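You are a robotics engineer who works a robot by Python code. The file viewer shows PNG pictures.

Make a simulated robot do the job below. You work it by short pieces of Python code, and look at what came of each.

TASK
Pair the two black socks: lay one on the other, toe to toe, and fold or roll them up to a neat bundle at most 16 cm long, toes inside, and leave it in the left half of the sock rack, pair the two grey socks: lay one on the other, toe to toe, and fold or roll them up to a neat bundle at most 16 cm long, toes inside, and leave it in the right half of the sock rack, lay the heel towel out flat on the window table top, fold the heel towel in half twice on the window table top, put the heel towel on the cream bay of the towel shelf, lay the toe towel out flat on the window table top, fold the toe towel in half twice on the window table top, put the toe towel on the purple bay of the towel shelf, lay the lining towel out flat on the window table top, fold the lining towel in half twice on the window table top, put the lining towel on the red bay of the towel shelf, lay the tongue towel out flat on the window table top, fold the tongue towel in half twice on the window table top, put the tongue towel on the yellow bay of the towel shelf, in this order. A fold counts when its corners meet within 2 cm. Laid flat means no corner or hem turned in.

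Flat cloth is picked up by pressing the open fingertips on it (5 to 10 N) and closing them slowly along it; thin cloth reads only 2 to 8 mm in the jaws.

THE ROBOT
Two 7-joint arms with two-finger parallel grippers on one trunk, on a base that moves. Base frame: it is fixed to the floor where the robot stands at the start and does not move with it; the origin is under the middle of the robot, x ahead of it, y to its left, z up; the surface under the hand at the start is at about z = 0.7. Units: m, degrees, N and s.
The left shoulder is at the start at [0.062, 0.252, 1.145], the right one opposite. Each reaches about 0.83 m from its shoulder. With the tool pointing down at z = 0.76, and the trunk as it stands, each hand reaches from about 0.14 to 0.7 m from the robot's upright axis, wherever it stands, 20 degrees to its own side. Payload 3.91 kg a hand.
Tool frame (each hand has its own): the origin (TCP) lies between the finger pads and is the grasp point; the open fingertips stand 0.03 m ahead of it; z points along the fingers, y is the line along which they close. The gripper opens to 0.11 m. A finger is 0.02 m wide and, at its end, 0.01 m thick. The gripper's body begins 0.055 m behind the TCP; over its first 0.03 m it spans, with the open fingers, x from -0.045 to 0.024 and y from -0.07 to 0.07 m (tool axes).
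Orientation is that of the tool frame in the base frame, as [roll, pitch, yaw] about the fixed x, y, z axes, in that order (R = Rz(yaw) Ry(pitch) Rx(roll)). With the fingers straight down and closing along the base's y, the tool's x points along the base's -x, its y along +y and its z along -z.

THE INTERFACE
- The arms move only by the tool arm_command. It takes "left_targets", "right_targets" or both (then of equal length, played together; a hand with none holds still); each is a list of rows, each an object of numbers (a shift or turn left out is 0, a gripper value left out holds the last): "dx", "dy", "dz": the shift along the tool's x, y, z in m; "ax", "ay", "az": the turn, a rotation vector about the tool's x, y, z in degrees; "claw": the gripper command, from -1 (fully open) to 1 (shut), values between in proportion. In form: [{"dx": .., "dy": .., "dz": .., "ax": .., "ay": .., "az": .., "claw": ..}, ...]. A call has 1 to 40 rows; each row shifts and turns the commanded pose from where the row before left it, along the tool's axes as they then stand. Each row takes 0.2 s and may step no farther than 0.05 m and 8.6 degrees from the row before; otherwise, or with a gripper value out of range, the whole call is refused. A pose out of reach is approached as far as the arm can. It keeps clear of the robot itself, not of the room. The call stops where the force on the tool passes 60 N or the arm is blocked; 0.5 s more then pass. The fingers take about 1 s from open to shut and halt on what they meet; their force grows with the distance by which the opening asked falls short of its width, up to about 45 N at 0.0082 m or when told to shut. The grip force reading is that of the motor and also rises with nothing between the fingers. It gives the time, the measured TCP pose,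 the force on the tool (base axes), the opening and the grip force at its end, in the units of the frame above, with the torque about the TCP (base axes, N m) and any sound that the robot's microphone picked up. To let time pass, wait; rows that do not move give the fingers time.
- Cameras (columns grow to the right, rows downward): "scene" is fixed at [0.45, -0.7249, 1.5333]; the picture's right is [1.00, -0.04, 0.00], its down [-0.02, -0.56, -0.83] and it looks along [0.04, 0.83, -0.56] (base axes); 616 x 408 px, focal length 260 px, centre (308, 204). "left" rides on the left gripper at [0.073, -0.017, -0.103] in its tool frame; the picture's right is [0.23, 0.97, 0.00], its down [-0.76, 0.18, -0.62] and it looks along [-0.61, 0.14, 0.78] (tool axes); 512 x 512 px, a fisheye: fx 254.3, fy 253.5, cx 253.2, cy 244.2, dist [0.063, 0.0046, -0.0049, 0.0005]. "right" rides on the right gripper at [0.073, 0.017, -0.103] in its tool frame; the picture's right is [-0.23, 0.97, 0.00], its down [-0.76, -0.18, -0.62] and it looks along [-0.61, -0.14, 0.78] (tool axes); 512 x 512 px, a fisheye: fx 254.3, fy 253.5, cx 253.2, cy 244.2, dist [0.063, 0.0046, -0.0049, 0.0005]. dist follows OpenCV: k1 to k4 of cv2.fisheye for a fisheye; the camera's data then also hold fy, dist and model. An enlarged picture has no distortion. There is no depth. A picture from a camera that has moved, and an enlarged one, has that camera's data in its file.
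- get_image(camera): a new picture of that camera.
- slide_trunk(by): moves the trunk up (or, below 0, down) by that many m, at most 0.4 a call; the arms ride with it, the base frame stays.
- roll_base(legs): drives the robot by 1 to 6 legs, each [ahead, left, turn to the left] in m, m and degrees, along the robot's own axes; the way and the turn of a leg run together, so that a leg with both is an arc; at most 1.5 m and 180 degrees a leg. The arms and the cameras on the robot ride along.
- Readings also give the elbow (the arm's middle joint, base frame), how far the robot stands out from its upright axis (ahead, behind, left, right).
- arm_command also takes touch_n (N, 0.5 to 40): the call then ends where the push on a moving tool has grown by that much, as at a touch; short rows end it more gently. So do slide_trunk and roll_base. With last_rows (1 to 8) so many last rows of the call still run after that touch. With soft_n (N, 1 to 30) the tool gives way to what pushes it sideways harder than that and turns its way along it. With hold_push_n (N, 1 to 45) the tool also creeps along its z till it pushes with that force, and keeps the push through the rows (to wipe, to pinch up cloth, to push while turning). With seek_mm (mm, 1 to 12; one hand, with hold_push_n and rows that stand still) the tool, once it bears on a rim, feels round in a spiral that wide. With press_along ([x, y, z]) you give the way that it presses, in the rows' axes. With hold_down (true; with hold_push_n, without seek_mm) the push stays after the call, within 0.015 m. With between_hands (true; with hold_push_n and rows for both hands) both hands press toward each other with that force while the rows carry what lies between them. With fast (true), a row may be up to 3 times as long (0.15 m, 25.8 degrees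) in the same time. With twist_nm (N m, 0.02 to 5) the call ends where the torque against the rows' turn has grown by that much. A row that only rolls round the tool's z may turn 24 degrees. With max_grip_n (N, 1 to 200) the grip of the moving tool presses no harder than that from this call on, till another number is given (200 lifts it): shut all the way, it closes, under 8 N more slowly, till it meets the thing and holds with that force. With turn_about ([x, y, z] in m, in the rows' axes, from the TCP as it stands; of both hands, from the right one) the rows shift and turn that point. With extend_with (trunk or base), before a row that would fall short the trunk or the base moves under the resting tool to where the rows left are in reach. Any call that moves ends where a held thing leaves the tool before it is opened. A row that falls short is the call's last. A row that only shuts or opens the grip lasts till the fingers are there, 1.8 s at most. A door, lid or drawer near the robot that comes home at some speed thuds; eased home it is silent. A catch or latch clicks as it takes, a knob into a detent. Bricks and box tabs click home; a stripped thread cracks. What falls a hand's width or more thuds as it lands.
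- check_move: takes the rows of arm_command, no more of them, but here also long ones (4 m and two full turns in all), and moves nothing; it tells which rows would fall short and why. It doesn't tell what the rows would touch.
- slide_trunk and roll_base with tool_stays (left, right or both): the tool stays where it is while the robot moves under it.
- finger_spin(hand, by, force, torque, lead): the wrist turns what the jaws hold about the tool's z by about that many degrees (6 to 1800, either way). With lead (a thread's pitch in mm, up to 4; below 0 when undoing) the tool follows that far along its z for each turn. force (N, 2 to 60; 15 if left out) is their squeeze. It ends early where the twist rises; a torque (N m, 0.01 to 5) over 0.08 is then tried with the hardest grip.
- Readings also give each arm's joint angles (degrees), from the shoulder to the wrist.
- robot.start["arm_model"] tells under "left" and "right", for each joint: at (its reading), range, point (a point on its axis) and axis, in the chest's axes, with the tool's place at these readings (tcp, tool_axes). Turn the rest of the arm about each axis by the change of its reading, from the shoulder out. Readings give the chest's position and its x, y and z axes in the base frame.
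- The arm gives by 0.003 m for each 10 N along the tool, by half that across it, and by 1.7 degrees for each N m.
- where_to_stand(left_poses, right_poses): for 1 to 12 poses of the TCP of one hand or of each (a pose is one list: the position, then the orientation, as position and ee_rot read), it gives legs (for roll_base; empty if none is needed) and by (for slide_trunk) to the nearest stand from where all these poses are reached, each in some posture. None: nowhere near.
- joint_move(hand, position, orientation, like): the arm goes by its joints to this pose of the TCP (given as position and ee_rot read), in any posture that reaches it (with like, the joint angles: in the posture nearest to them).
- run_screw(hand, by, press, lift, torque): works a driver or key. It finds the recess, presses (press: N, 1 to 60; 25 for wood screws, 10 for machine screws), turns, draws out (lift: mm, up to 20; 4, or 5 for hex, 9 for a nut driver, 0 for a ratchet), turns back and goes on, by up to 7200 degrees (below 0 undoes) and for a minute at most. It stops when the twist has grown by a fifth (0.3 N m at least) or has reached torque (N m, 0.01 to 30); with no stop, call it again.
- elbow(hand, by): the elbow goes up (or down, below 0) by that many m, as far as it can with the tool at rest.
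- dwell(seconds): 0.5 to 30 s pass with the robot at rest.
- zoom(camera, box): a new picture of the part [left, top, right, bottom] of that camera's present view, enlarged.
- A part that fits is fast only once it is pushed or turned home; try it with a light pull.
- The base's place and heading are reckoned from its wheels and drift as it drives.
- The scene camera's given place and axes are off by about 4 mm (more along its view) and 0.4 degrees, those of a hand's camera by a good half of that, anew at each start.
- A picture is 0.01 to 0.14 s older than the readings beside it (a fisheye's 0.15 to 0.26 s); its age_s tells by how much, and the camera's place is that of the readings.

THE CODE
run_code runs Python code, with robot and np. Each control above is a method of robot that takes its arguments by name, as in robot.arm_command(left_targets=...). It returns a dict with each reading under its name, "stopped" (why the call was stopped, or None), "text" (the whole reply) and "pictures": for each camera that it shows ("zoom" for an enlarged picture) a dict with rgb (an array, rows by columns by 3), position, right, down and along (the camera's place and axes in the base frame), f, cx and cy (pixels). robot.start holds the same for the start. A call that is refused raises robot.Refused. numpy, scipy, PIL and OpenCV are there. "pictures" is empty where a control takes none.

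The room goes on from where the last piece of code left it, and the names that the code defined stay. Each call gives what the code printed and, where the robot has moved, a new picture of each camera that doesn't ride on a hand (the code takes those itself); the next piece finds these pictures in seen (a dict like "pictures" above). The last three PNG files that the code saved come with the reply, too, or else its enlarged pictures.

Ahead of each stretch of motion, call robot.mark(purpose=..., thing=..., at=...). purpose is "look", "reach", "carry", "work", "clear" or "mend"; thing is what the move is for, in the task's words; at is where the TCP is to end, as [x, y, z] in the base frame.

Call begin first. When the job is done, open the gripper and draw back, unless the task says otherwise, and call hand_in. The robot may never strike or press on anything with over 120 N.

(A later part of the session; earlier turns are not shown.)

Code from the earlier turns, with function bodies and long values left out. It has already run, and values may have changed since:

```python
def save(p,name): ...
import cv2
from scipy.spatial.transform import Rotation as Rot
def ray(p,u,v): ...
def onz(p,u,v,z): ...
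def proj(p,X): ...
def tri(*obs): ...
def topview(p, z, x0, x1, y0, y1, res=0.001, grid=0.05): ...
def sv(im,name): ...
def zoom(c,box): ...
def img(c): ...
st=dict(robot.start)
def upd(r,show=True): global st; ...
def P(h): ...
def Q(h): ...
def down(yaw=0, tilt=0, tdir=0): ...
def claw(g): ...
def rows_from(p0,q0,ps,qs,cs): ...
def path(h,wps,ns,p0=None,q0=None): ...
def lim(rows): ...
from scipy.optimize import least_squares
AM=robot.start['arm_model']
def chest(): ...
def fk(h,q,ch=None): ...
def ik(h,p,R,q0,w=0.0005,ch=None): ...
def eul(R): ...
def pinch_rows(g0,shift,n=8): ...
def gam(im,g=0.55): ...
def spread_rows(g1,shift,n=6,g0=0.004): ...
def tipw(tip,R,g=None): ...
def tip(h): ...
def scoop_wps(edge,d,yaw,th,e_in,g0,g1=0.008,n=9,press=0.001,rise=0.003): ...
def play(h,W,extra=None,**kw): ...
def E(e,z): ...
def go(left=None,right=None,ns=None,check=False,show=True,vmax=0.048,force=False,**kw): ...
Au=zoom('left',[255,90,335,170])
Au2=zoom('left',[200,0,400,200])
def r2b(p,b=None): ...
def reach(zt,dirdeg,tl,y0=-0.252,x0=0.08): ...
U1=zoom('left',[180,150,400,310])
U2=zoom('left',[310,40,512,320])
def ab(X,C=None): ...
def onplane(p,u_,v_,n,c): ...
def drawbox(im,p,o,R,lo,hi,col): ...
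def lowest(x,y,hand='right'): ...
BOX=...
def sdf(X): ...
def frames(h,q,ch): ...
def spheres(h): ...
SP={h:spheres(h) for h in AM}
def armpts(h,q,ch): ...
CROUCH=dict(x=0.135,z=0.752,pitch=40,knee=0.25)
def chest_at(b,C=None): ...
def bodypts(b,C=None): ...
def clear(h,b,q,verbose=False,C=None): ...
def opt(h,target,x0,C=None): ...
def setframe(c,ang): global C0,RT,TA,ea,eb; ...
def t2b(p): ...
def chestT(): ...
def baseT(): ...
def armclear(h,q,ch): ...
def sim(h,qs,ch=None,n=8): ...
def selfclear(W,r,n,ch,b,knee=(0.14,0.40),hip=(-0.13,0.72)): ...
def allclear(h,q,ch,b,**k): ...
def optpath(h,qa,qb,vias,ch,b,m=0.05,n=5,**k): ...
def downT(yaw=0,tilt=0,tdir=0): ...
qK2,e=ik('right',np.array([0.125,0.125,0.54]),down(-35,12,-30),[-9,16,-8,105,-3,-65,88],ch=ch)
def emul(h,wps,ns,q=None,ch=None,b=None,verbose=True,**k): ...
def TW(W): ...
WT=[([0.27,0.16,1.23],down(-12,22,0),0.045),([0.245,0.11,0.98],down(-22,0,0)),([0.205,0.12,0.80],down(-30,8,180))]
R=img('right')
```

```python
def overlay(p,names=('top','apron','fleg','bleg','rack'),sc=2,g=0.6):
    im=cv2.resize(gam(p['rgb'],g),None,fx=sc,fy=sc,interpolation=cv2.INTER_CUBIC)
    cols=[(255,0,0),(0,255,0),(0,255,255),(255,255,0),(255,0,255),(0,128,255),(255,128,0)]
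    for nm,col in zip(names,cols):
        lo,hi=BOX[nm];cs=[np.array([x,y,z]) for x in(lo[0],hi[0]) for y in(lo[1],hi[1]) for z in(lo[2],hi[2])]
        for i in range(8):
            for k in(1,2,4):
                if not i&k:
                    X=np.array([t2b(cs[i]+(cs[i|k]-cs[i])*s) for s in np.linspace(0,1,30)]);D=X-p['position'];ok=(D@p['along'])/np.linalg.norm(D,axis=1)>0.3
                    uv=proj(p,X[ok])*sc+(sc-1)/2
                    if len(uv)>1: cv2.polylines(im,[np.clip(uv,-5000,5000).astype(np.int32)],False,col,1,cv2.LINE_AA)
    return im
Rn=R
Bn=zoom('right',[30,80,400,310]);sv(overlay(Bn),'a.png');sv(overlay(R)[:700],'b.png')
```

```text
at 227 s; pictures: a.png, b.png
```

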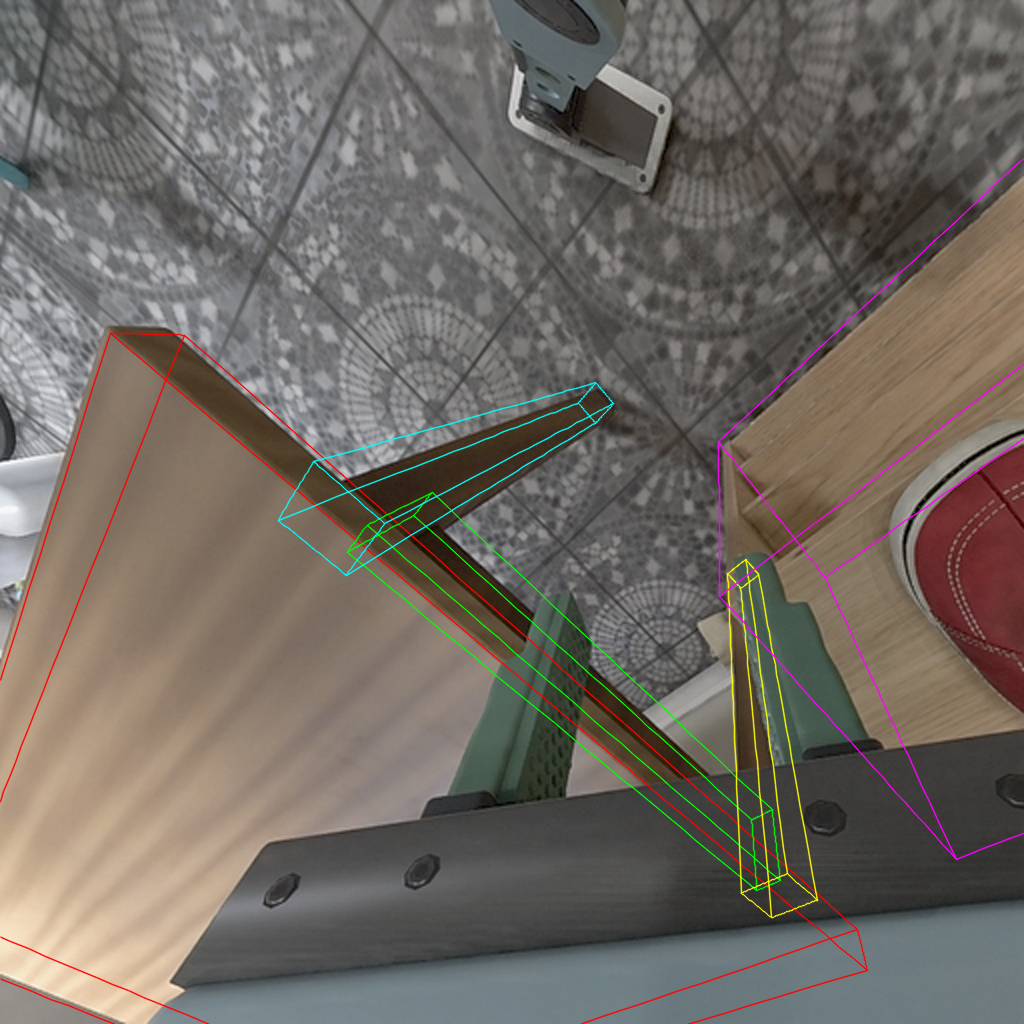

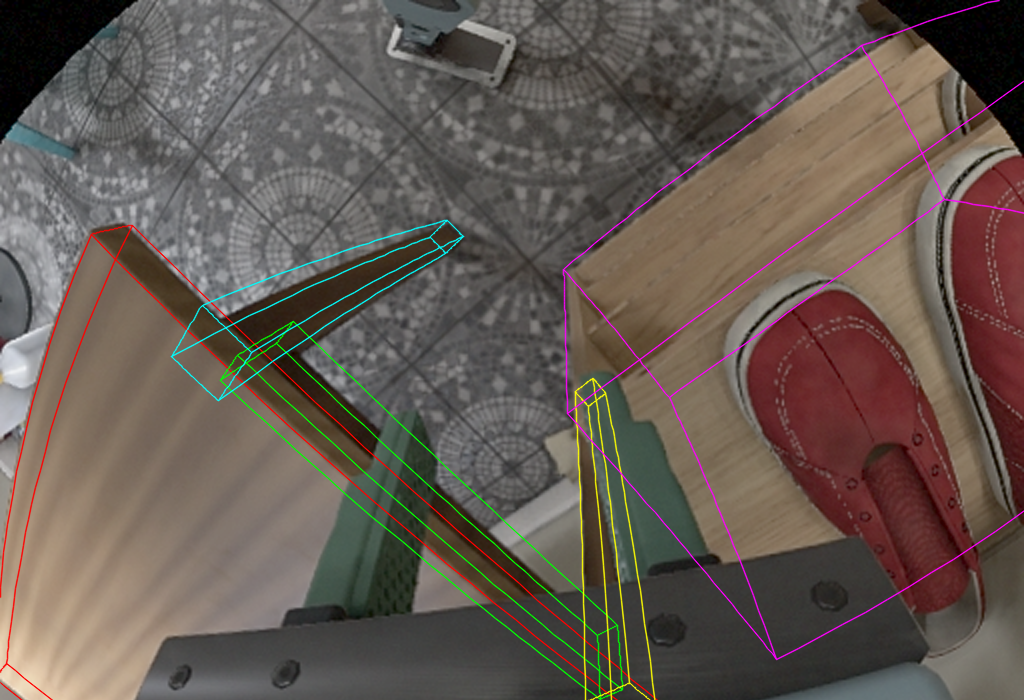

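```python
B1=zoom('right',[270,110,380,220]);sv(gam(B1['rgb'],0.55),'a.png');B2=zoom('right',[40,95,200,255]);sv(gam(B2['rgb'],0.55),'b.png')
def toT(p,c,ang):
    a=np.radians(ang);Rm=np.array([[np.cos(a),-np.sin(a),0],[np.sin(a),np.cos(a),0],[0,0,1]]);q=dict(p)
    q['position']=Rm.T@(np.array(p['position'])-[c[0],c[1],0])
    for k in('right','down','along'): q[k]=Rm.T@np.array(p[k])
    return q
U1t=toT(U1,[0.236,0.444],6.6);U2t=toT(U2,[0.236,0.444],6.6);Aut=toT(Au,[0.236,0.444],6.6)
```

```text
at 227 s; pictures: a.png, b.png
```

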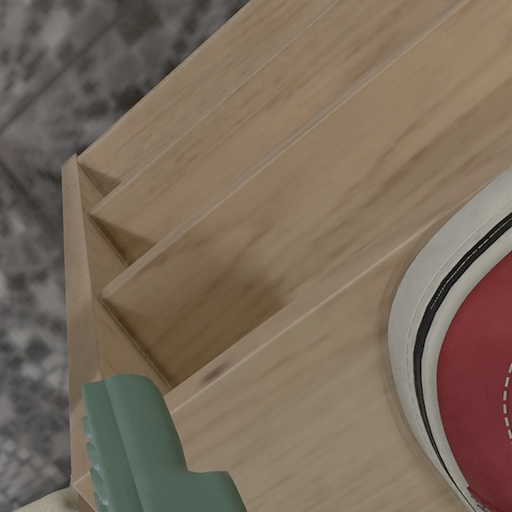

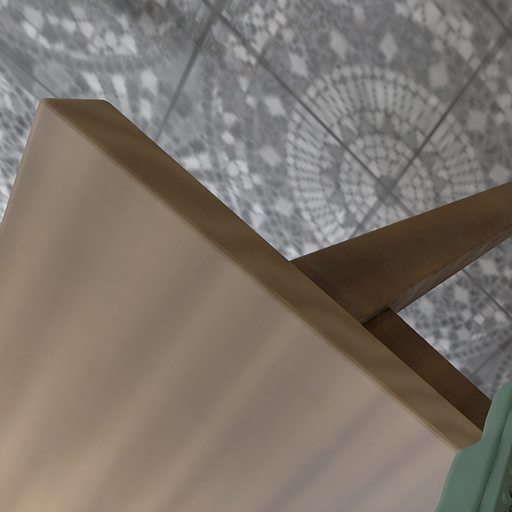

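```python
cN,aN=[0.232,0.448],8.4
B1t=toT(B1,cN,aN);B2t=toT(B2,cN,aN);Au2t=toT(Au2,[0.236,0.444],6.6)
print('table corner top',tri((B2t,40,101),(U1t,38,266)),onz(B2t,40,101,0.70))
print('table corner bot',tri((B2t,103,99),(U1t,47,216)))
print('apron',tri((B2t,390,308),(U1t,142,228)))
print('rack foot',tri((B1t,62,167),(Au2t,262,239)),onz(B1t,62,167,0))
print('rack top',tri((B1t,74,484),(U1t,307,295)))
print('edge',onz(B2t,455,449,0.70),onz(B2t,484,432,0.672))
```

```text
table corner top (array([-0.0072, -0.0019,  0.6943]), [0.0011, 0.0011]) [-0.00197843  0.00395903  0.7       ]
table corner bot (array([-0.0083, -0.0014,  0.6682]), [0.0017, 0.0017])
apron (array([ 0.1172, -0.0125,  0.6164]), [0.0004, 0.0004])
rack foot (array([ 0.2782,  0.09  , -0.0223]), [0.0008, 0.0008]) [0.27549193 0.09124545 0.        ]
rack top (array([0.2783, 0.0884, 0.6133]), [0.0004, 0.0004])
edge [0.19184974 0.00455131 0.7       ] [0.19939783 0.00387946 0.672     ]
at 227 s; pictures: none, as the robot has not moved
```

```python
BOX['apron']=([0.10,-0.035,0.612],[0.46,-0.011,0.67]);BOX['rack']=([0.272,0.088,0],[0.58,0.76,0.617]);BOX['fleg']=([0.066,-0.05,0],[0.12,0,0.67]);BOX['bleg']=([0.452,-0.045,0],[0.497,0.001,0.67])
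BL=np.array([b[0] for b in BOX.values()]);BH=np.array([b[1] for b in BOX.values()])
q0=np.array(st['right_joint angles']);ch=chestT();bT=baseT()
sim('right',[q0,qK2],n=10)
print([allclear('right',q0+(qK2-q0)*s,ch,bT)[0].min().round(3) for s in np.linspace(0,1,11)])
```

```text
[  95.   79. -107.  134.   62.  -67.  111.] 0.056 fore/shelf tcp [0.23 0.15 0.78] z [-0.04 -0.   -1.  ] el [ 0.22 -0.13  1.11]
[ 83.  72. -96. 131.  55. -67. 108.] 0.044 elbow/shelf tcp [0.24 0.19 0.76] z [ 0.03  0.05 -1.  ] el [ 0.23 -0.1   1.07]
[ 72.  65. -85. 128.  47. -67. 105.] 0.037 finger/shoes tcp [0.24 0.24 0.74] z [ 0.08  0.14 -0.99] el [ 0.24 -0.08  1.03]
[ 60.  58. -75. 125.  40. -67. 102.] 0.032 finger/shoes tcp [0.24 0.28 0.73] z [ 0.11  0.23 -0.97] el [ 0.22 -0.06  0.99]
[ 49.  52. -64. 122.  32. -67.  99.] 0.036 finger/shoes tcp [0.23 0.31 0.71] z [ 0.14  0.3  -0.94] el [ 0.2  -0.05  0.94]
[ 37.  45. -53. 118.  25. -66.  97.] 0.028 body/shoes tcp [0.22 0.32 0.69] z [ 0.18  0.34 -0.92] el [ 0.15 -0.04  0.9 ]
[ 26.  38. -43. 115.  18. -66.  94.] 0.028 body/shoes tcp [0.22 0.32 0.66] z [ 0.22  0.33 -0.92] el [ 0.1  -0.04  0.87]
[ 14.  31. -32. 112.  10. -66.  91.] 0.026 body/shoes tcp [0.21 0.28 0.62] z [ 0.25  0.25 -0.94] el [ 0.03 -0.04  0.85]
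[  3.  24. -21. 109.   3. -66.  88.] 0.048 body/shoes tcp [0.18 0.22 0.58] z [ 0.24  0.1  -0.97] el [-0.03 -0.05  0.85]
[ -9.  17. -11. 106.  -5. -66.  85.] 0.036 fore/top tcp [0.13 0.13 0.54] z [ 0.18 -0.1  -0.98] el [-0.1  -0.05  0.87]
[np.float64(0.07), np.float64(0.056), np.float64(0.044), np.float64(0.037), np.float64(0.032), np.float64(0.036), np.float64(0.028), np.float64(0.028), np.float64(0.026), np.float64(0.048), np.float64(0.036)]
at 227 s; pictures: none, as the robot has not moved
```

```python
vq,e=ik('right',np.array([0.15,0.17,0.69]),down(-30,0,0),(q0+qK2)/2,ch=ch);print(vq,e)
qK2,e=ik('right',np.array([0.125,0.135,0.54]),down(-35,10,-30),qK2,ch=ch)
sim('right',[q0,vq,qK2],n=6)
```

```text
[ 36.1  64.6 -64.4 131.6  34.3 -74.8 126.6] 0.0
[  95.   83. -108.  136.   64.  -69.  116.] 0.067 fore/shelf tcp [0.21 0.12 0.78] z [-0.1  -0.04 -0.99] el [ 0.2  -0.14  1.11]
[  83.   79. -100.  135.   58.  -70.  118.] 0.064 elbow/shelf tcp [0.2  0.13 0.77] z [-0.07 -0.06 -1.  ] el [ 0.21 -0.13  1.09]
[ 71.  75. -91. 134.  52. -71. 120.] 0.063 elbow/shelf tcp [0.19 0.15 0.75] z [-0.04 -0.05 -1.  ] el [ 0.21 -0.12  1.07]
[ 60.  72. -82. 134.  46. -72. 122.] 0.072 body/shoes tcp [0.18 0.16 0.73] z [-0.02 -0.04 -1.  ] el [ 0.21 -0.12  1.04]
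[ 48.  68. -73. 133.  40. -74. 124.] 0.066 body/shoes tcp [0.17 0.17 0.71] z [-0.01 -0.01 -1.  ] el [ 0.19 -0.12  1.01]
[ 36.  65. -64. 132.  34. -75. 127.] 0.068 body/shoes tcp [0.15 0.17 0.69] z [ 0.  0. -1.] el [ 0.17 -0.12  0.98]
[ 29.  57. -56. 127.  28. -74. 120.] 0.058 body/shoes tcp [0.16 0.21 0.67] z [ 0.05  0.1  -0.99] el [ 0.14 -0.11  0.94]
[ 22.  49. -47. 123.  22. -72. 113.] 0.049 body/shoes tcp [0.17 0.23 0.65] z [ 0.11  0.16 -0.98] el [ 0.11 -0.09  0.91]
[ 14.  41. -38. 119.  16. -71. 106.] 0.045 body/shoes tcp [0.17 0.24 0.63] z [ 0.16  0.17 -0.97] el [ 0.06 -0.08  0.88]
[  7.  33. -29. 114.  10. -70.  98.] 0.047 body/shoes tcp [0.17 0.23 0.6 ] z [ 0.19  0.13 -0.97] el [ 0.01 -0.07  0.87]
[ -0.  25. -20. 110.   4. -68.  91.] 0.05 fore/top tcp [0.16 0.19 0.57] z [ 0.19  0.04 -0.98] el [-0.04 -0.06  0.86]
[ -8.  17. -11. 106.  -3. -67.  84.] 0.038 fore/top tcp [0.12 0.13 0.54] z [ 0.15 -0.09 -0.98] el [-0.1  -0.04  0.86]
at 227 s; pictures: none, as the robot has not moved
```

```python
def jm(h,q,ch=None,show=True):
    p,R_,_=fk(h,q,ch)
    return upd(robot.joint_move(hand=h,position=[float(x) for x in p],orientation=eul(R_),like=[float(x) for x in q]),show)
r=jm('right',vq)
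if np.abs(np.array(st['right_joint angles'])-vq).max()<15 and not r['stopped']:
    r=jm('right',qK2)
R=img('right');sv(overlay(R)[:700],'b.png');sv(gam(zoom('scene',[190,90,350,260])['rgb'],0.6),'a.png')
```

```text
t 231.1 stopped: None
  left [0.2167, 1.2059, 1.2988] [179.6, 34.7, -142.8] F [0.7, 0.5, 0.0] gap 0.0501 gf 0.0 q [146.4, 48.9, -70.3, 106.6, -88.0, 106.5, -123.2] el [-0.0901, 1.2599, 1.2773]
  right [0.3554, 0.6381, 0.6886] [-179.9, 0.1, 158.5] F [-0.1, -0.8, 0.0] gap 0.0454 gf 0.0 q [33.7, 63.8, -61.6, 131.5, 34.0, -75.7, 125.4] el [0.408, 0.3521, 0.9805]
t 233.6 stopped: None
  left [0.2168, 1.2057, 1.2991] [179.6, 34.8, -142.9] F [0.1, -0.8, -0.4] gap 0.0501 gf 0.0 q [146.4, 48.9, -70.3, 106.5, -88.0, 106.5, -123.2] el [-0.0901, 1.2599, 1.2773]
  right [0.3354, 0.5989, 0.5399] [179.2, 9.9, 153.3] F [-0.2, -0.2, -0.2] gap 0.0454 gf 0.0 q [-8.0, 15.1, -9.7, 105.7, -3.2, -67.1, 82.3] el [0.1302, 0.3936, 0.8616]
at 234 s; pictures: scene, b.png, a.png
```

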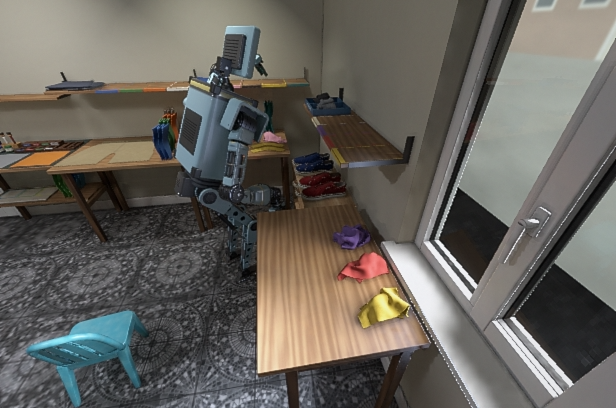

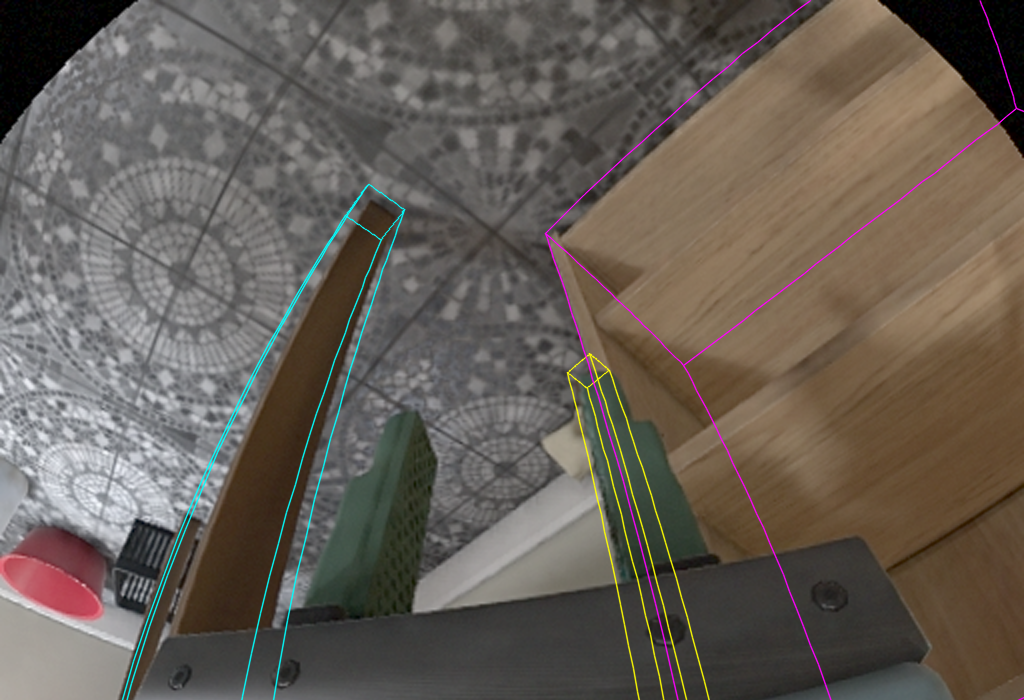

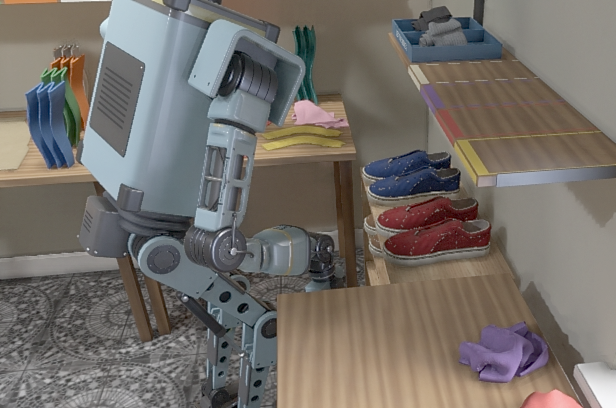

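```python
def chest_f(b,f,x1=0.135,p1=40): return chest_at(b,dict(x=0.042+(x1-0.042)*f,z=1.155-0.405*f,pitch=26+(p1-26)*f))
def simcrouch(q,b,fs,f0=0,chf=chest_f):
    p,R_,_=fk('right',q,chf(b,f0))
    for f in fs:
        c=chf(b,f);q,e=ik('right',p-[0,0,0.405*(f-f0)],R_,q,w=0.002,ch=c);a=armclear('right',q,c)
        print(round(f,2),q.round(0),e,a[:2],'self',selfclear(a[4],SP['right'][2],SP['right'][3],c,b,knee=(0.14+0.11*f,0.4-0.07*f),hip=(-0.13,0.72-0.37*f)).min().round(3),'el',fk('right',q,c)[2][3].round(2))
    return q
simcrouch(np.array(st['right_joint angles']),baseT(),np.linspace(0.1,1,10))
```

```text
0.1 [ -8.  15. -10. 106.  -4. -66.  82.] 0.0 (0.009, 'fore/top') self 0.082 el [-0.11 -0.04  0.83]
0.2 [ -8.  15.  -9. 107.  -4. -66.  83.] 0.0 (-0.012, 'fore/top') self 0.062 el [-0.1  -0.03  0.79]
0.3 [ -8.  15.  -9. 108.  -4. -65.  83.] 0.0 (-0.014, 'fore/top') self 0.039 el [-0.1  -0.03  0.75]
0.4 [ -8.  15.  -9. 108.  -5. -64.  83.] 0.0 (-0.008, 'fore/top') self 0.018 el [-0.1  -0.03  0.72]
0.5 [ -8.  15.  -9. 108.  -5. -63.  84.] 0.0 (0.015, 'fore/top') self -0.002 el [-0.1  -0.03  0.68]
0.6 [ -8.  15.  -9. 109.  -6. -62.  84.] 0.0 (0.015, 'upper/top') self -0.015 el [-0.1  -0.03  0.64]
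0.7 [ -8.  15.  -9. 109.  -6. -61.  84.] 0.0 (0.002, 'upper/top') self -0.016 el [-0.09 -0.03  0.61]
0.8 [ -8.  15.  -9. 110.  -7. -60.  84.] 0.0 (0.0, 'upper/top') self -0.011 el [-0.09 -0.03  0.57]
0.9 [ -8.  15.  -9. 110.  -7. -59.  85.] 0.0 (0.006, 'upper/top') self -0.016 el [-0.09 -0.02  0.54]
1.0 [ -8.  15.  -8. 110.  -8. -58.  85.] 0.0 (0.026, 'upper/top') self -0.016 el [-0.09 -0.02  0.5 ]
at 234 s; pictures: none, as the robot has not moved
```

```python
def legs_f(f): return dict(knee=(0.14+0.11*f,0.4-0.07*f),hip=(-0.13,0.72-0.37*f))
def optcrouch(q0,b,fs,m=0.06,chf=chest_f):
    rg=np.array(AM['right']['range'])
    def fn(q):
        out=[(q-q0)*0.0015]
        for f in fs: out.append(np.maximum(0,m-allclear('right',q,chf(b,f),b,**legs_f(f))[0])*20)
        return np.concatenate(out)
    return least_squares(fn,np.array([25,8,-5,50,0,-30,85.]),bounds=(rg[:,0]+4,rg[:,1]-4),diff_step=1e-3,max_nfev=60).x
q0=np.array(st['right_joint angles']);bT=baseT()
qH=optcrouch(q0,bT,np.linspace(0,0.55,8),chf=lambda b,f:chest_f(b,f,0.135,26))
print(qH.round(0),fk('right',qH,chestT())[0].round(3))
simcrouch(qH,bT,np.linspace(0.0,0.6,7));sim('right',[q0,qH],n=5)
```

```text
[ 34.   5.   3.   6.   9. -34. 111.] [0.062 0.103 0.339]
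0.0 [ 34.   4.   3.   6.   9. -34. 112.] 0.0 (0.059, 'fore/top') self 0.045 el [0.07 0.13 0.82]
0.1 [ 37.   5.   4.   2.  10. -32. 110.] 0.07 (0.06, 'body/fleg') self 0.04 el [0.08 0.13 0.78]
0.2 [ 37.   5.   4.   2.  10. -31. 110.] 0.247 (0.06, 'body/fleg') self 0.043 el [0.09 0.13 0.74]
0.3 [ 38.   5.   4.   2.  10. -30. 110.] 0.414 (0.057, 'elbow/top') self 0.046 el [0.09 0.14 0.7 ]
0.4 [ 39.   5.   4.   2.  11. -30. 109.] 0.57 (0.059, 'elbow/top') self 0.046 el [0.09 0.14 0.66]
0.5 [ 39.   5.   4.   2.  11. -29. 109.] 0.714 (0.061, 'body/fleg') self 0.043 el [0.1  0.14 0.62]
0.6 [ 40.   5.   4.   2.  11. -29. 108.] 0.848 (0.06, 'body/fleg') self 0.041 el [0.1  0.14 0.57]
[  0.  13.  -7.  86.  -1. -61.  88.] 0.008 fore/top tcp [0.14 0.11 0.47] z [ 0.08 -0.14 -0.99] el [-0.08 -0.01  0.84]
[  9.  11.  -5.  66.   2. -54.  94.] 0.0 fore/top tcp [0.14 0.09 0.41] z [-0.01 -0.17 -0.99] el [-0.04  0.02  0.82]
[ 17.   9.  -2.  46.   4. -47. 100.] 0.008 fore/top tcp [0.13 0.08 0.37] z [-0.11 -0.17 -0.98] el [-0.01  0.06  0.82]
[ 26.   7.   1.  26.   7. -41. 106.] 0.03 fore/top tcp [0.1  0.08 0.34] z [-0.21 -0.15 -0.97] el [0.03 0.09 0.82]
[ 34.   5.   3.   6.   9. -34. 111.] 0.057 fore/top tcp [0.06 0.1  0.34] z [-0.31 -0.12 -0.94] el [0.07 0.12 0.82]
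at 234 s; pictures: none, as the robot has not moved
```

```python
def optcrouch(q0,b,fs,x0,m=0.055,chf=chest_f):
    rg=np.array(AM['right']['range']).copy();rg[3,0]=20
    def fn(q):
        out=[(q-q0)*0.0015]
        for f in fs: out.append(np.maximum(0,m-allclear('right',q,chf(b,f),b,**legs_f(f))[0])*20)
        return np.concatenate(out)
    return least_squares(fn,np.array(x0,float),bounds=(rg[:,0]+4,rg[:,1]-4),diff_step=1e-3,max_nfev=60).x
qH=optcrouch(q0,bT,np.linspace(0,0.5,7),[34,5,-5,30,0,-30,85],chf=lambda b,f:chest_f(b,f,0.135,26))
print(qH.round(0),fk('right',qH,chestT())[0].round(3),fk('right',qH,chestT())[1].as_matrix().round(2))
simcrouch(qH,bT,np.linspace(0.0,0.6,7));sim('right',[q0,qH],n=6)
V=optpath('right',q0,qH,[(q0+qH)/2+[0,0,-15,0,0,0,0]],chestT(),bT,m=0.045,n=5);sim('right',[q0,*V,qH],n=5)
```

```text
[ 28.  -2.  41.  24.  -4. -45.  82.] [0.066 0.133 0.345] [[-0.    0.95 -0.33]
 [ 1.    0.03  0.07]
 [ 0.08 -0.32 -0.94]]
0.0 [ 28.  -2.  41.  24.  -4. -45.  82.] 0.0 (0.066, 'fore/fleg') self 0.039 el [0.02 0.12 0.81]
0.1 [ 28.  -3.  41.  27.  -3. -45.  81.] 0.0 (0.066, 'fore/fleg') self 0.036 el [0.02 0.13 0.77]
0.2 [ 28.  -4.  41.  30.  -2. -46.  80.] 0.0 (0.053, 'elbow/top') self 0.03 el [0.02 0.13 0.73]
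0.3 [ 28.  -4.  41.  32.  -2. -46.  79.] 0.0 (0.052, 'elbow/top') self 0.031 el [0.02 0.13 0.69]
0.4 [ 28.  -5.  41.  33.  -1. -47.  78.] 0.0 (0.057, 'elbow/top') self 0.029 el [0.01 0.14 0.65]
0.5 [ 28.  -5.  41.  35.  -0. -47.  78.] 0.0 (0.067, 'fore/fleg') self 0.023 el [0.01 0.14 0.61]
0.6 [ 28.  -6.  41.  36.   0. -47.  77.] 0.0 (0.067, 'fore/fleg') self 0.011 el [0.01 0.14 0.57]
[ -2.  12.  -1.  92.  -3. -63.  82.] 0.012 fore/top tcp [0.17 0.09 0.5 ] z [ 0.14 -0.18 -0.97] el [-0.09 -0.01  0.84]
[  4.   9.   7.  79.  -3. -60.  82.] -0.007 fore/top tcp [0.18 0.04 0.46] z [ 0.08 -0.23 -0.97] el [-0.07  0.01  0.83]
[ 10.   7.  15.  65.  -3. -56.  82.] -0.01 fore/top tcp [0.18 0.02 0.43] z [-0.01 -0.24 -0.97] el [-0.04  0.04  0.82]
[ 16.   4.  24.  51.  -3. -52.  82.] -0.018 body/fleg tcp [0.15 0.02 0.39] z [-0.12 -0.18 -0.98] el [-0.02  0.07  0.82]
[ 22.   1.  32.  38.  -3. -48.  82.] 0.013 body/fleg tcp [0.11 0.06 0.36] z [-0.23 -0.08 -0.97] el [0.   0.1  0.81]
[ 28.  -2.  41.  24.  -4. -45.  82.] 0.064 fore/fleg tcp [0.07 0.13 0.34] z [-0.33  0.07 -0.94] el [0.02 0.12 0.81]
[ -5.  13. -12. 102.   1. -69.  85.] 0.04 fore/top tcp [0.11 0.16 0.53] z [ 0.06 -0.04 -1.  ] el [-0.1  -0.02  0.85]
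[ -2.  11. -14.  99.   5. -70.  87.] 0.046 fore/top tcp [0.09 0.2  0.52] z [-0.04  0.01 -1.  ] el [-0.1  -0.    0.84]
[  0.   9. -16.  96.   9. -72.  90.] 0.051 fore/top tcp [0.07 0.23 0.51] z [-0.13  0.05 -0.99] el [-0.09  0.01  0.84]
[  3.   7. -19.  92.  13. -73.  92.] 0.06 fore/top tcp [0.05 0.26 0.51] z [-0.22  0.1  -0.97] el [-0.08  0.03  0.83]
[  6.   6. -21.  89.  17. -74.  95.] 0.072 fore/top tcp [0.03 0.29 0.51] z [-0.31  0.14 -0.94] el [-0.08  0.05  0.82]
[ 10.   4.  -9.  76.  13. -69.  92.] 0.056 fore/top tcp [0.1  0.23 0.46] z [-0.22  0.06 -0.97] el [-0.06  0.06  0.82]
[ 15.   2.   4.  63.   9. -63.  89.] 0.044 body/rack tcp [0.14 0.17 0.42] z [-0.19  0.   -0.98] el [-0.03  0.08  0.81]
[ 19.   1.  16.  50.   5. -57.  87.] 0.044 fore/top tcp [0.14 0.12 0.39] z [-0.21 -0.03 -0.98] el [-0.01  0.09  0.81]
[ 24.  -1.  28.  37.   1. -51.  84.] 0.049 fore/top tcp [0.11 0.11 0.36] z [-0.26 -0.   -0.97] el [0.01 0.11 0.81]
[ 28.  -2.  41.  24.  -4. -45.  82.] 0.064 fore/fleg tcp [0.07 0.13 0.34] z [-0.33  0.07 -0.94] el [0.02 0.12 0.81]
at 234 s; pictures: none, as the robot has not moved
```

```python
b1=[bT[0]-0.10,bT[1]+0.0,bT[2]]
for dq in(0,-30,-55):
    q1=q0.copy();q1[6]+=dq;print('dq7',dq,fk('right',q1,chestT())[1].apply([1,0,0]).round(2));simcrouch(q1,b1,np.linspace(0.2,1,5))
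```

```text
dq7 0 [-0.81  0.56 -0.17]
0.2 [ -8.  15.  -9. 107.  -4. -66.  83.] 0.0 (0.054, 'fore/top') self 0.062 el [-0.2  -0.03  0.79]
0.4 [ -8.  15.  -9. 108.  -5. -64.  83.] 0.0 (0.066, 'fore/top') self 0.018 el [-0.2  -0.03  0.72]
0.6 [ -8.  15.  -9. 109.  -6. -62.  84.] 0.0 (0.083, 'body/fleg') self -0.014 el [-0.2  -0.03  0.64]
0.8 [ -8.  15.  -9. 110.  -7. -60.  84.] 0.0 (0.076, 'cowl/top') self -0.012 el [-0.19 -0.03  0.57]
1.0 [ -8.  15.  -8. 110.  -8. -58.  85.] 0.0 (0.07, 'cowl/top') self -0.016 el [-0.19 -0.02  0.5 ]
dq7 -30 [-0.98  0.08 -0.16]
0.2 [ -8.  15.  -9. 107.  -4. -66.  53.] 0.0 (0.054, 'fore/top') self 0.052 el [-0.2  -0.03  0.79]
0.4 [ -8.  15.  -9. 108.  -5. -64.  53.] 0.0 (0.066, 'fore/top') self 0.02 el [-0.2  -0.03  0.72]
0.6 [ -8.  15.  -9. 109.  -6. -62.  54.] 0.0 (0.075, 'body/fleg') self 0.003 el [-0.2  -0.03  0.64]
0.8 [ -8.  15.  -9. 110.  -7. -60.  54.] 0.0 (0.075, 'body/fleg') self 0.018 el [-0.19 -0.03  0.57]
1.0 [ -8.  15.  -8. 110.  -8. -58.  55.] 0.0 (0.07, 'cowl/top') self 0.004 el [-0.19 -0.02  0.5 ]
dq7 -55 [-0.93 -0.35 -0.11]
0.2 [ -8.  15.  -9. 107.  -4. -66.  28.] 0.0 (0.054, 'fore/top') self 0.064 el [-0.2  -0.03  0.79]
0.4 [ -8.  15.  -9. 108.  -5. -64.  28.] 0.0 (0.066, 'fore/top') self 0.035 el [-0.2  -0.03  0.72]
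0.6 [ -8.  15.  -9. 109.  -6. -62.  29.] 0.0 (0.082, 'body/fleg') self 0.018 el [-0.2  -0.03  0.64]
0.8 [ -8.  15.  -9. 110.  -7. -60.  29.] 0.0 (0.076, 'cowl/top') self 0.018 el [-0.19 -0.03  0.57]
1.0 [ -8.  15.  -8. 110.  -8. -58.  30.] 0.0 (0.07, 'cowl/top') self 0.021 el [-0.19 -0.02  0.5 ]
at 234 s; pictures: none, as the robot has not moved
```

```python
r=upd(robot.roll_base(legs=[[-0.104,0.059,0]]),False);print(np.round(baseT(),3),r['stopped'])
hd=st['robot x, y, heading'][2]
pr=P('right')+Rot.from_euler('z',hd,degrees=True).apply([0.01,-0.03,0.02])
r=go(right=[(pr,Rot.from_euler('z',35,degrees=True)*Q('right'))],ns=[5])
print(armclear('right',st['right_joint angles'],chestT())[:2]);simcrouch(np.array(st['right_joint angles']),baseT(),np.linspace(0.1,1,10))
```

```text
[-0.31   0.303 29.4  ] None
t 236.8 stopped: None
  left [0.0975, 1.1885, 1.2981] [179.6, 34.8, -142.9] F [1.4, -0.3, -0.4] gap 0.0501 gf 0.1 q [146.4, 48.9, -70.3, 106.5, -88.0, 106.5, -123.2] el [-0.2104, 1.2437, 1.2748]
  right [0.243, 0.5661, 0.5606] [179.2, 9.9, -171.4] F [0.0, 0.7, 0.0] gap 0.0454 gf 0.1 q [-8.3, 32.7, -16.1, 109.6, 8.6, -60.9, 59.0] el [0.0848, 0.3158, 0.8948]
(0.045, 'fore/top')
0.1 [ -8.  33. -16. 110.   8. -60.  59.] 0.0 (0.023, 'fore/top') self 0.105 el [-0.17 -0.1   0.86]
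0.2 [ -9.  33. -15. 111.   7. -60.  60.] 0.0 (0.013, 'fore/top') self 0.092 el [-0.16 -0.1   0.82]
0.3 [ -9.  33. -15. 111.   6. -59.  60.] 0.0 (0.012, 'fore/top') self 0.077 el [-0.16 -0.1   0.78]
0.4 [ -9.  33. -15. 112.   6. -58.  60.] 0.0 (0.02, 'fore/top') self 0.065 el [-0.16 -0.1   0.75]
0.5 [ -9.  32. -14. 112.   5. -57.  60.] 0.0 (0.041, 'fore/top') self 0.054 el [-0.16 -0.1   0.71]
0.6 [ -9.  32. -14. 113.   4. -56.  61.] 0.0 (0.049, 'body/fleg') self 0.047 el [-0.16 -0.1   0.68]
0.7 [-10.  32. -14. 113.   4. -55.  61.] 0.0 (0.049, 'body/fleg') self 0.045 el [-0.15 -0.09  0.64]
0.8 [-10.  32. -14. 113.   3. -54.  61.] 0.0 (0.049, 'body/fleg') self 0.05 el [-0.15 -0.09  0.6 ]
0.9 [-10.  32. -13. 114.   2. -54.  62.] 0.0 (0.049, 'body/fleg') self 0.055 el [-0.15 -0.09  0.57]
1.0 [-10.  32. -13. 114.   1. -52.  62.] 0.0 (0.049, 'body/fleg') self 0.049 el [-0.15 -0.09  0.53]
at 237 s; pictures: scene
```

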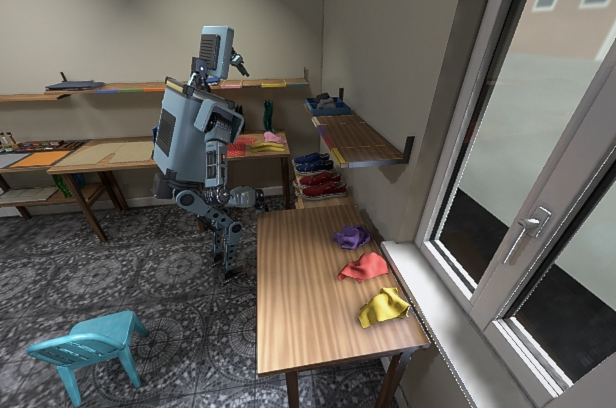

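```python
r=upd(robot.elbow(hand='right',by=-0.03))
simcrouch(np.array(st['right_joint angles']),baseT(),np.linspace(0.1,1,10))
```

```text
t 238.0 stopped: None
  left [0.0974, 1.1886, 1.2979] [179.6, 34.8, -142.9] F [0.6, -0.2, 0.0] gap 0.0501 gf 0.0 q [146.4, 48.9, -70.3, 106.5, -88.0, 106.5, -123.2] el [-0.2104, 1.2437, 1.2748]
  right [0.2427, 0.5659, 0.5606] [179.1, 9.9, -171.5] F [0.0, -0.9, -0.3] gap 0.0454 gf 0.0 q [-11.2, 13.5, 0.4, 109.6, 6.2, -63.5, 35.9] el [-0.0008, 0.3722, 0.8708]
0.1 [-11.  14.   1. 110.   6. -63.  36.] 0.0 (0.042, 'fore/top') self 0.086 el [-0.24 -0.04  0.83]
0.2 [-11.  13.   1. 111.   6. -62.  36.] 0.0 (0.039, 'fore/top') self 0.085 el [-0.24 -0.04  0.8 ]
0.3 [-12.  13.   1. 111.   6. -61.  36.] 0.0 (0.041, 'fore/top') self 0.078 el [-0.24 -0.04  0.76]
0.4 [-12.  13.   1. 112.   6. -60.  36.] 0.0 (0.049, 'body/fleg') self 0.064 el [-0.24 -0.03  0.73]
0.5 [-12.  13.   1. 112.   6. -59.  36.] 0.0 (0.049, 'body/fleg') self 0.053 el [-0.24 -0.03  0.69]
0.6 [-12.  13.   1. 113.   5. -58.  36.] 0.0 (0.048, 'body/fleg') self 0.048 el [-0.23 -0.03  0.65]
0.7 [-12.  13.   2. 113.   5. -57.  36.] 0.0 (0.049, 'body/fleg') self 0.045 el [-0.23 -0.03  0.62]
0.8 [-12.  13.   2. 113.   5. -56.  36.] 0.0 (0.05, 'body/fleg') self 0.049 el [-0.23 -0.03  0.58]
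0.9 [-12.  13.   2. 114.   5. -55.  36.] 0.0 (0.049, 'body/fleg') self 0.054 el [-0.23 -0.03  0.55]
1.0 [-12.  13.   2. 114.   5. -54.  36.] 0.0 (0.049, 'body/fleg') self 0.048 el [-0.23 -0.02  0.51]
at 238 s; pictures: scene
```

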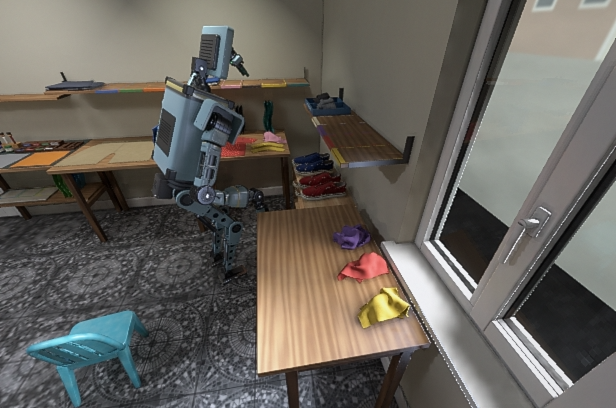

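```python
def chestR():
    cp,cR=chest();b=st['robot x, y, heading'];Rz=Rot.from_euler('z',b[2],degrees=True).as_matrix()
    return (Rz.T@(cp-[b[0],b[1],0])).round(3),Rot.from_matrix(Rz.T@cR).as_euler('xyz',degrees=True).round(1)
print(chestR())
r=upd(robot.slide_trunk(by=-0.22));print(chestR(),st['stands out'],st['trunk travel left (down, up)'])
print(armclear('right',st['right_joint angles'],chestT())[:2],armclear('left',st['left_joint angles'],chestT())[:2])
sv(gam(zoom('scene',[140,60,330,290])['rgb'],0.6),'a.png')
```

```text
(array([ 0.042, -0.003,  1.154]), array([-0. , 25.9,  0.1]))
t 241.3 stopped: None
  left [0.0974, 1.1873, 1.0795] [179.7, 34.7, -142.9] F [0.2, 0.1, 0.1] gap 0.0501 gf 0.1 q [153.4, 48.9, -57.0, 113.5, -86.7, 115.3, -117.5] el [-0.171, 1.2772, 1.0398]
  right [0.2432, 0.5651, 0.3416] [179.5, 10.1, -171.6] F [0.6, 0.0, 0.0] gap 0.0454 gf 0.2 q [-3.9, 7.8, 4.9, 111.2, 4.8, -58.9, 29.8] el [-0.0167, 0.3994, 0.67]
(array([ 0.087, -0.003,  0.941]), array([-0. , 39.6,  0.1])) [0.497, 0.324, 0.564, 0.385] [-0.189, 0.325]
(0.046, 'body/fleg') (0.195, 'cowl/far')
at 241 s; pictures: scene, a.png
```

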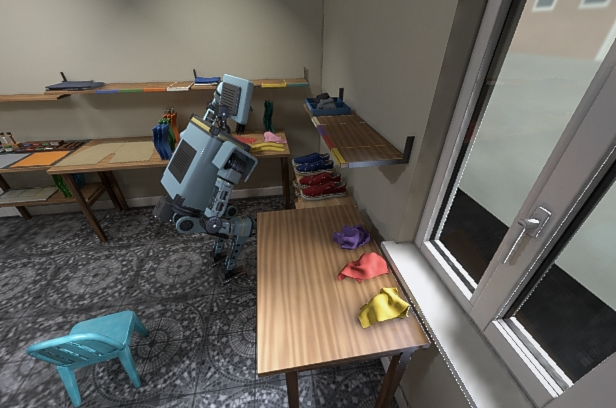

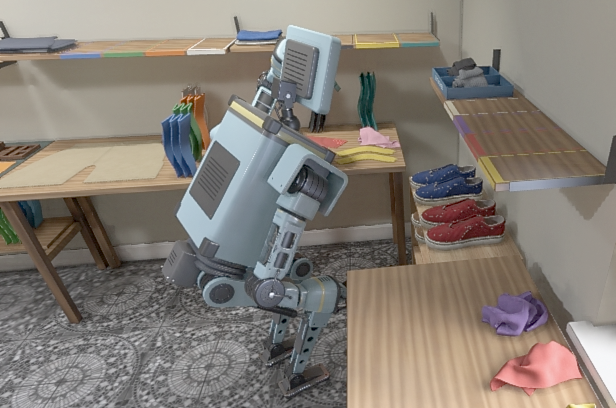

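```python
r=upd(robot.slide_trunk(by=-0.185));print(chestR(),st['stands out'],st['trunk travel left (down, up)'],np.round(baseT(),3))
print(armclear('right',st['right_joint angles'],chestT())[:2],armclear('left',st['left_joint angles'],chestT())[:2])
Zb=zoom('scene',[150,90,330,290]);sv(gam(Zb['rgb'],0.6),'a.png');R=img('right');sv(overlay(R)[:700],'b.png')
```

```text
t 244.3 stopped: the arm was blocked (no touch is felt); the commanded pose is now the measured one
  left [0.0981, 1.1871, 0.8964] [179.7, 34.6, -142.9] F [-0.3, -0.2, -0.2] gap 0.0501 gf 0.1 q [167.4, 52.5, -58.4, 120.3, -77.8, 115.2, -111.0] el [-0.1581, 1.3025, 0.8703]
  right [0.2435, 0.5649, 0.1577] [179.5, 10.1, -171.6] F [0.3, -0.9, 0.5] gap 0.0454 gf 0.0 q [-3.2, 4.6, 7.5, 112.3, 5.4, -52.8, 26.1] el [-0.0086, 0.4259, 0.5167]
(array([ 0.139, -0.003,  0.761]), array([-0. , 47.6,  0.1])) [0.497, 0.309, 0.576, 0.385] [-0.004, 0.51] [-0.311  0.303 29.4  ]
(0.046, 'body/fleg') (0.053, 'upper/far')
at 244 s; pictures: scene, a.png, b.png
```

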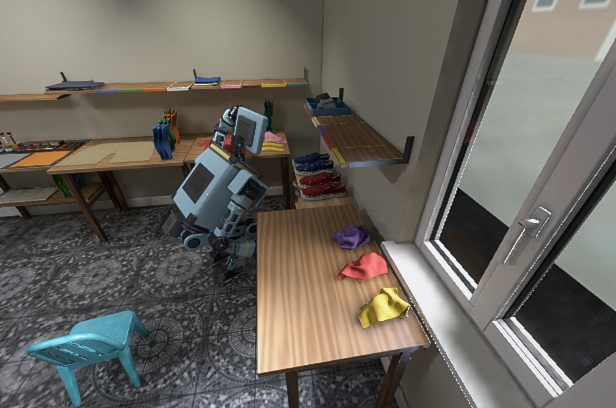

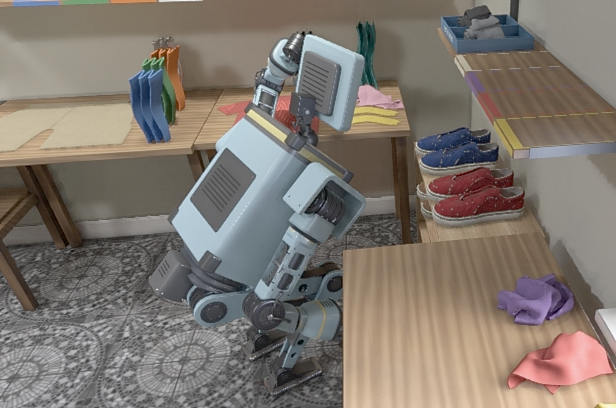

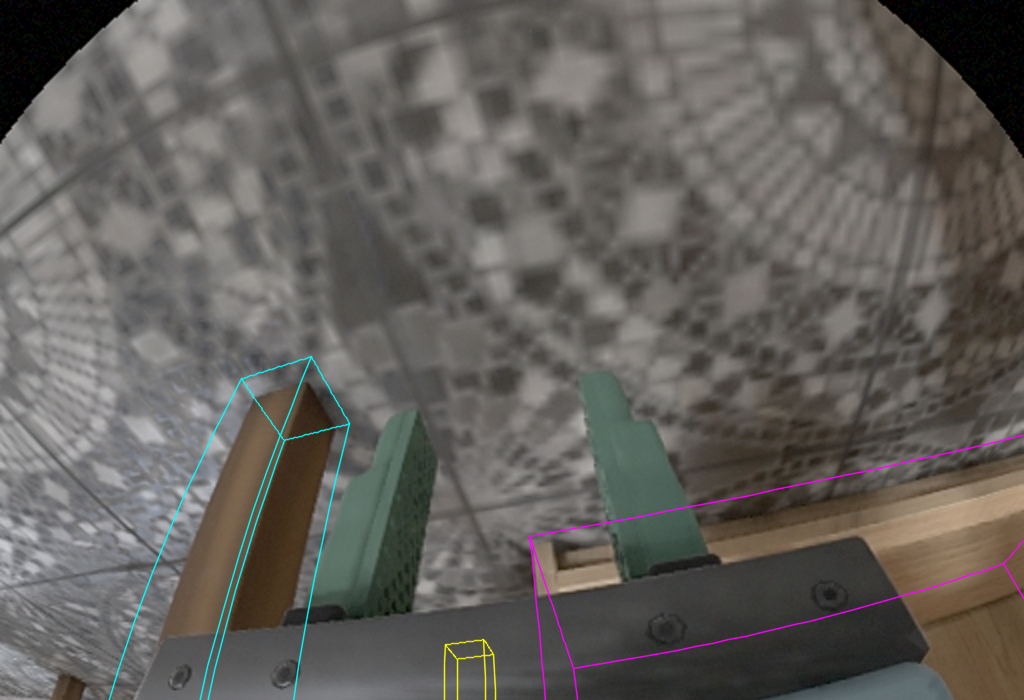

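```python
Zk=zoom('scene',[195,170,285,290]);Zh=zoom('scene',[215,95,295,215])
def shifted(p,d):
    q=dict(p);q['position']=np.array(p['position'])+d;return q
# scene frame -> present odometry frame (table corner and heading)
def scene2T(p): return toT(p,[0.226,0.437],6.6)
def drawmodel(p,sc=2,g=0.6):
    q=scene2T(p);im=cv2.resize(gam(p['rgb'],g),None,fx=sc,fy=sc,interpolation=cv2.INTER_CUBIC)
    W,r,n,tc,Rt=armpts('right',st['right_joint angles'],chestT());W2,r2,n2=bodypts(baseT(),CROUCH)
    for X,rr in zip(np.vstack([W,W2]),np.concatenate([r,r2])):
        uv=proj(q,X)*sc+0.5;cv2.circle(im,(int(uv[0]),int(uv[1])),int(rr*q['f']*sc/((X-q['position'])@q['along'])),(255,255,0),1,cv2.LINE_AA)
    for X in([0,0.003,0.7],[0.276,0.09,0.615]):
        uv=proj(q,X)*sc+0.5;cv2.drawMarker(im,(int(uv[0]),int(uv[1])),(255,0,0))
    return im
CROUCH=dict(x=0.139,z=0.761,pitch=47.6,knee=0.25)
sv(drawmodel(Zk),'a.png');sv(drawmodel(Zh),'b.png');sv(cv2.resize(gam(Zk['rgb'],0.6),None,fx=2,fy=2,interpolation=cv2.INTER_CUBIC),'c.png')
```

```text
at 244 s; pictures: a.png, b.png, c.png
```

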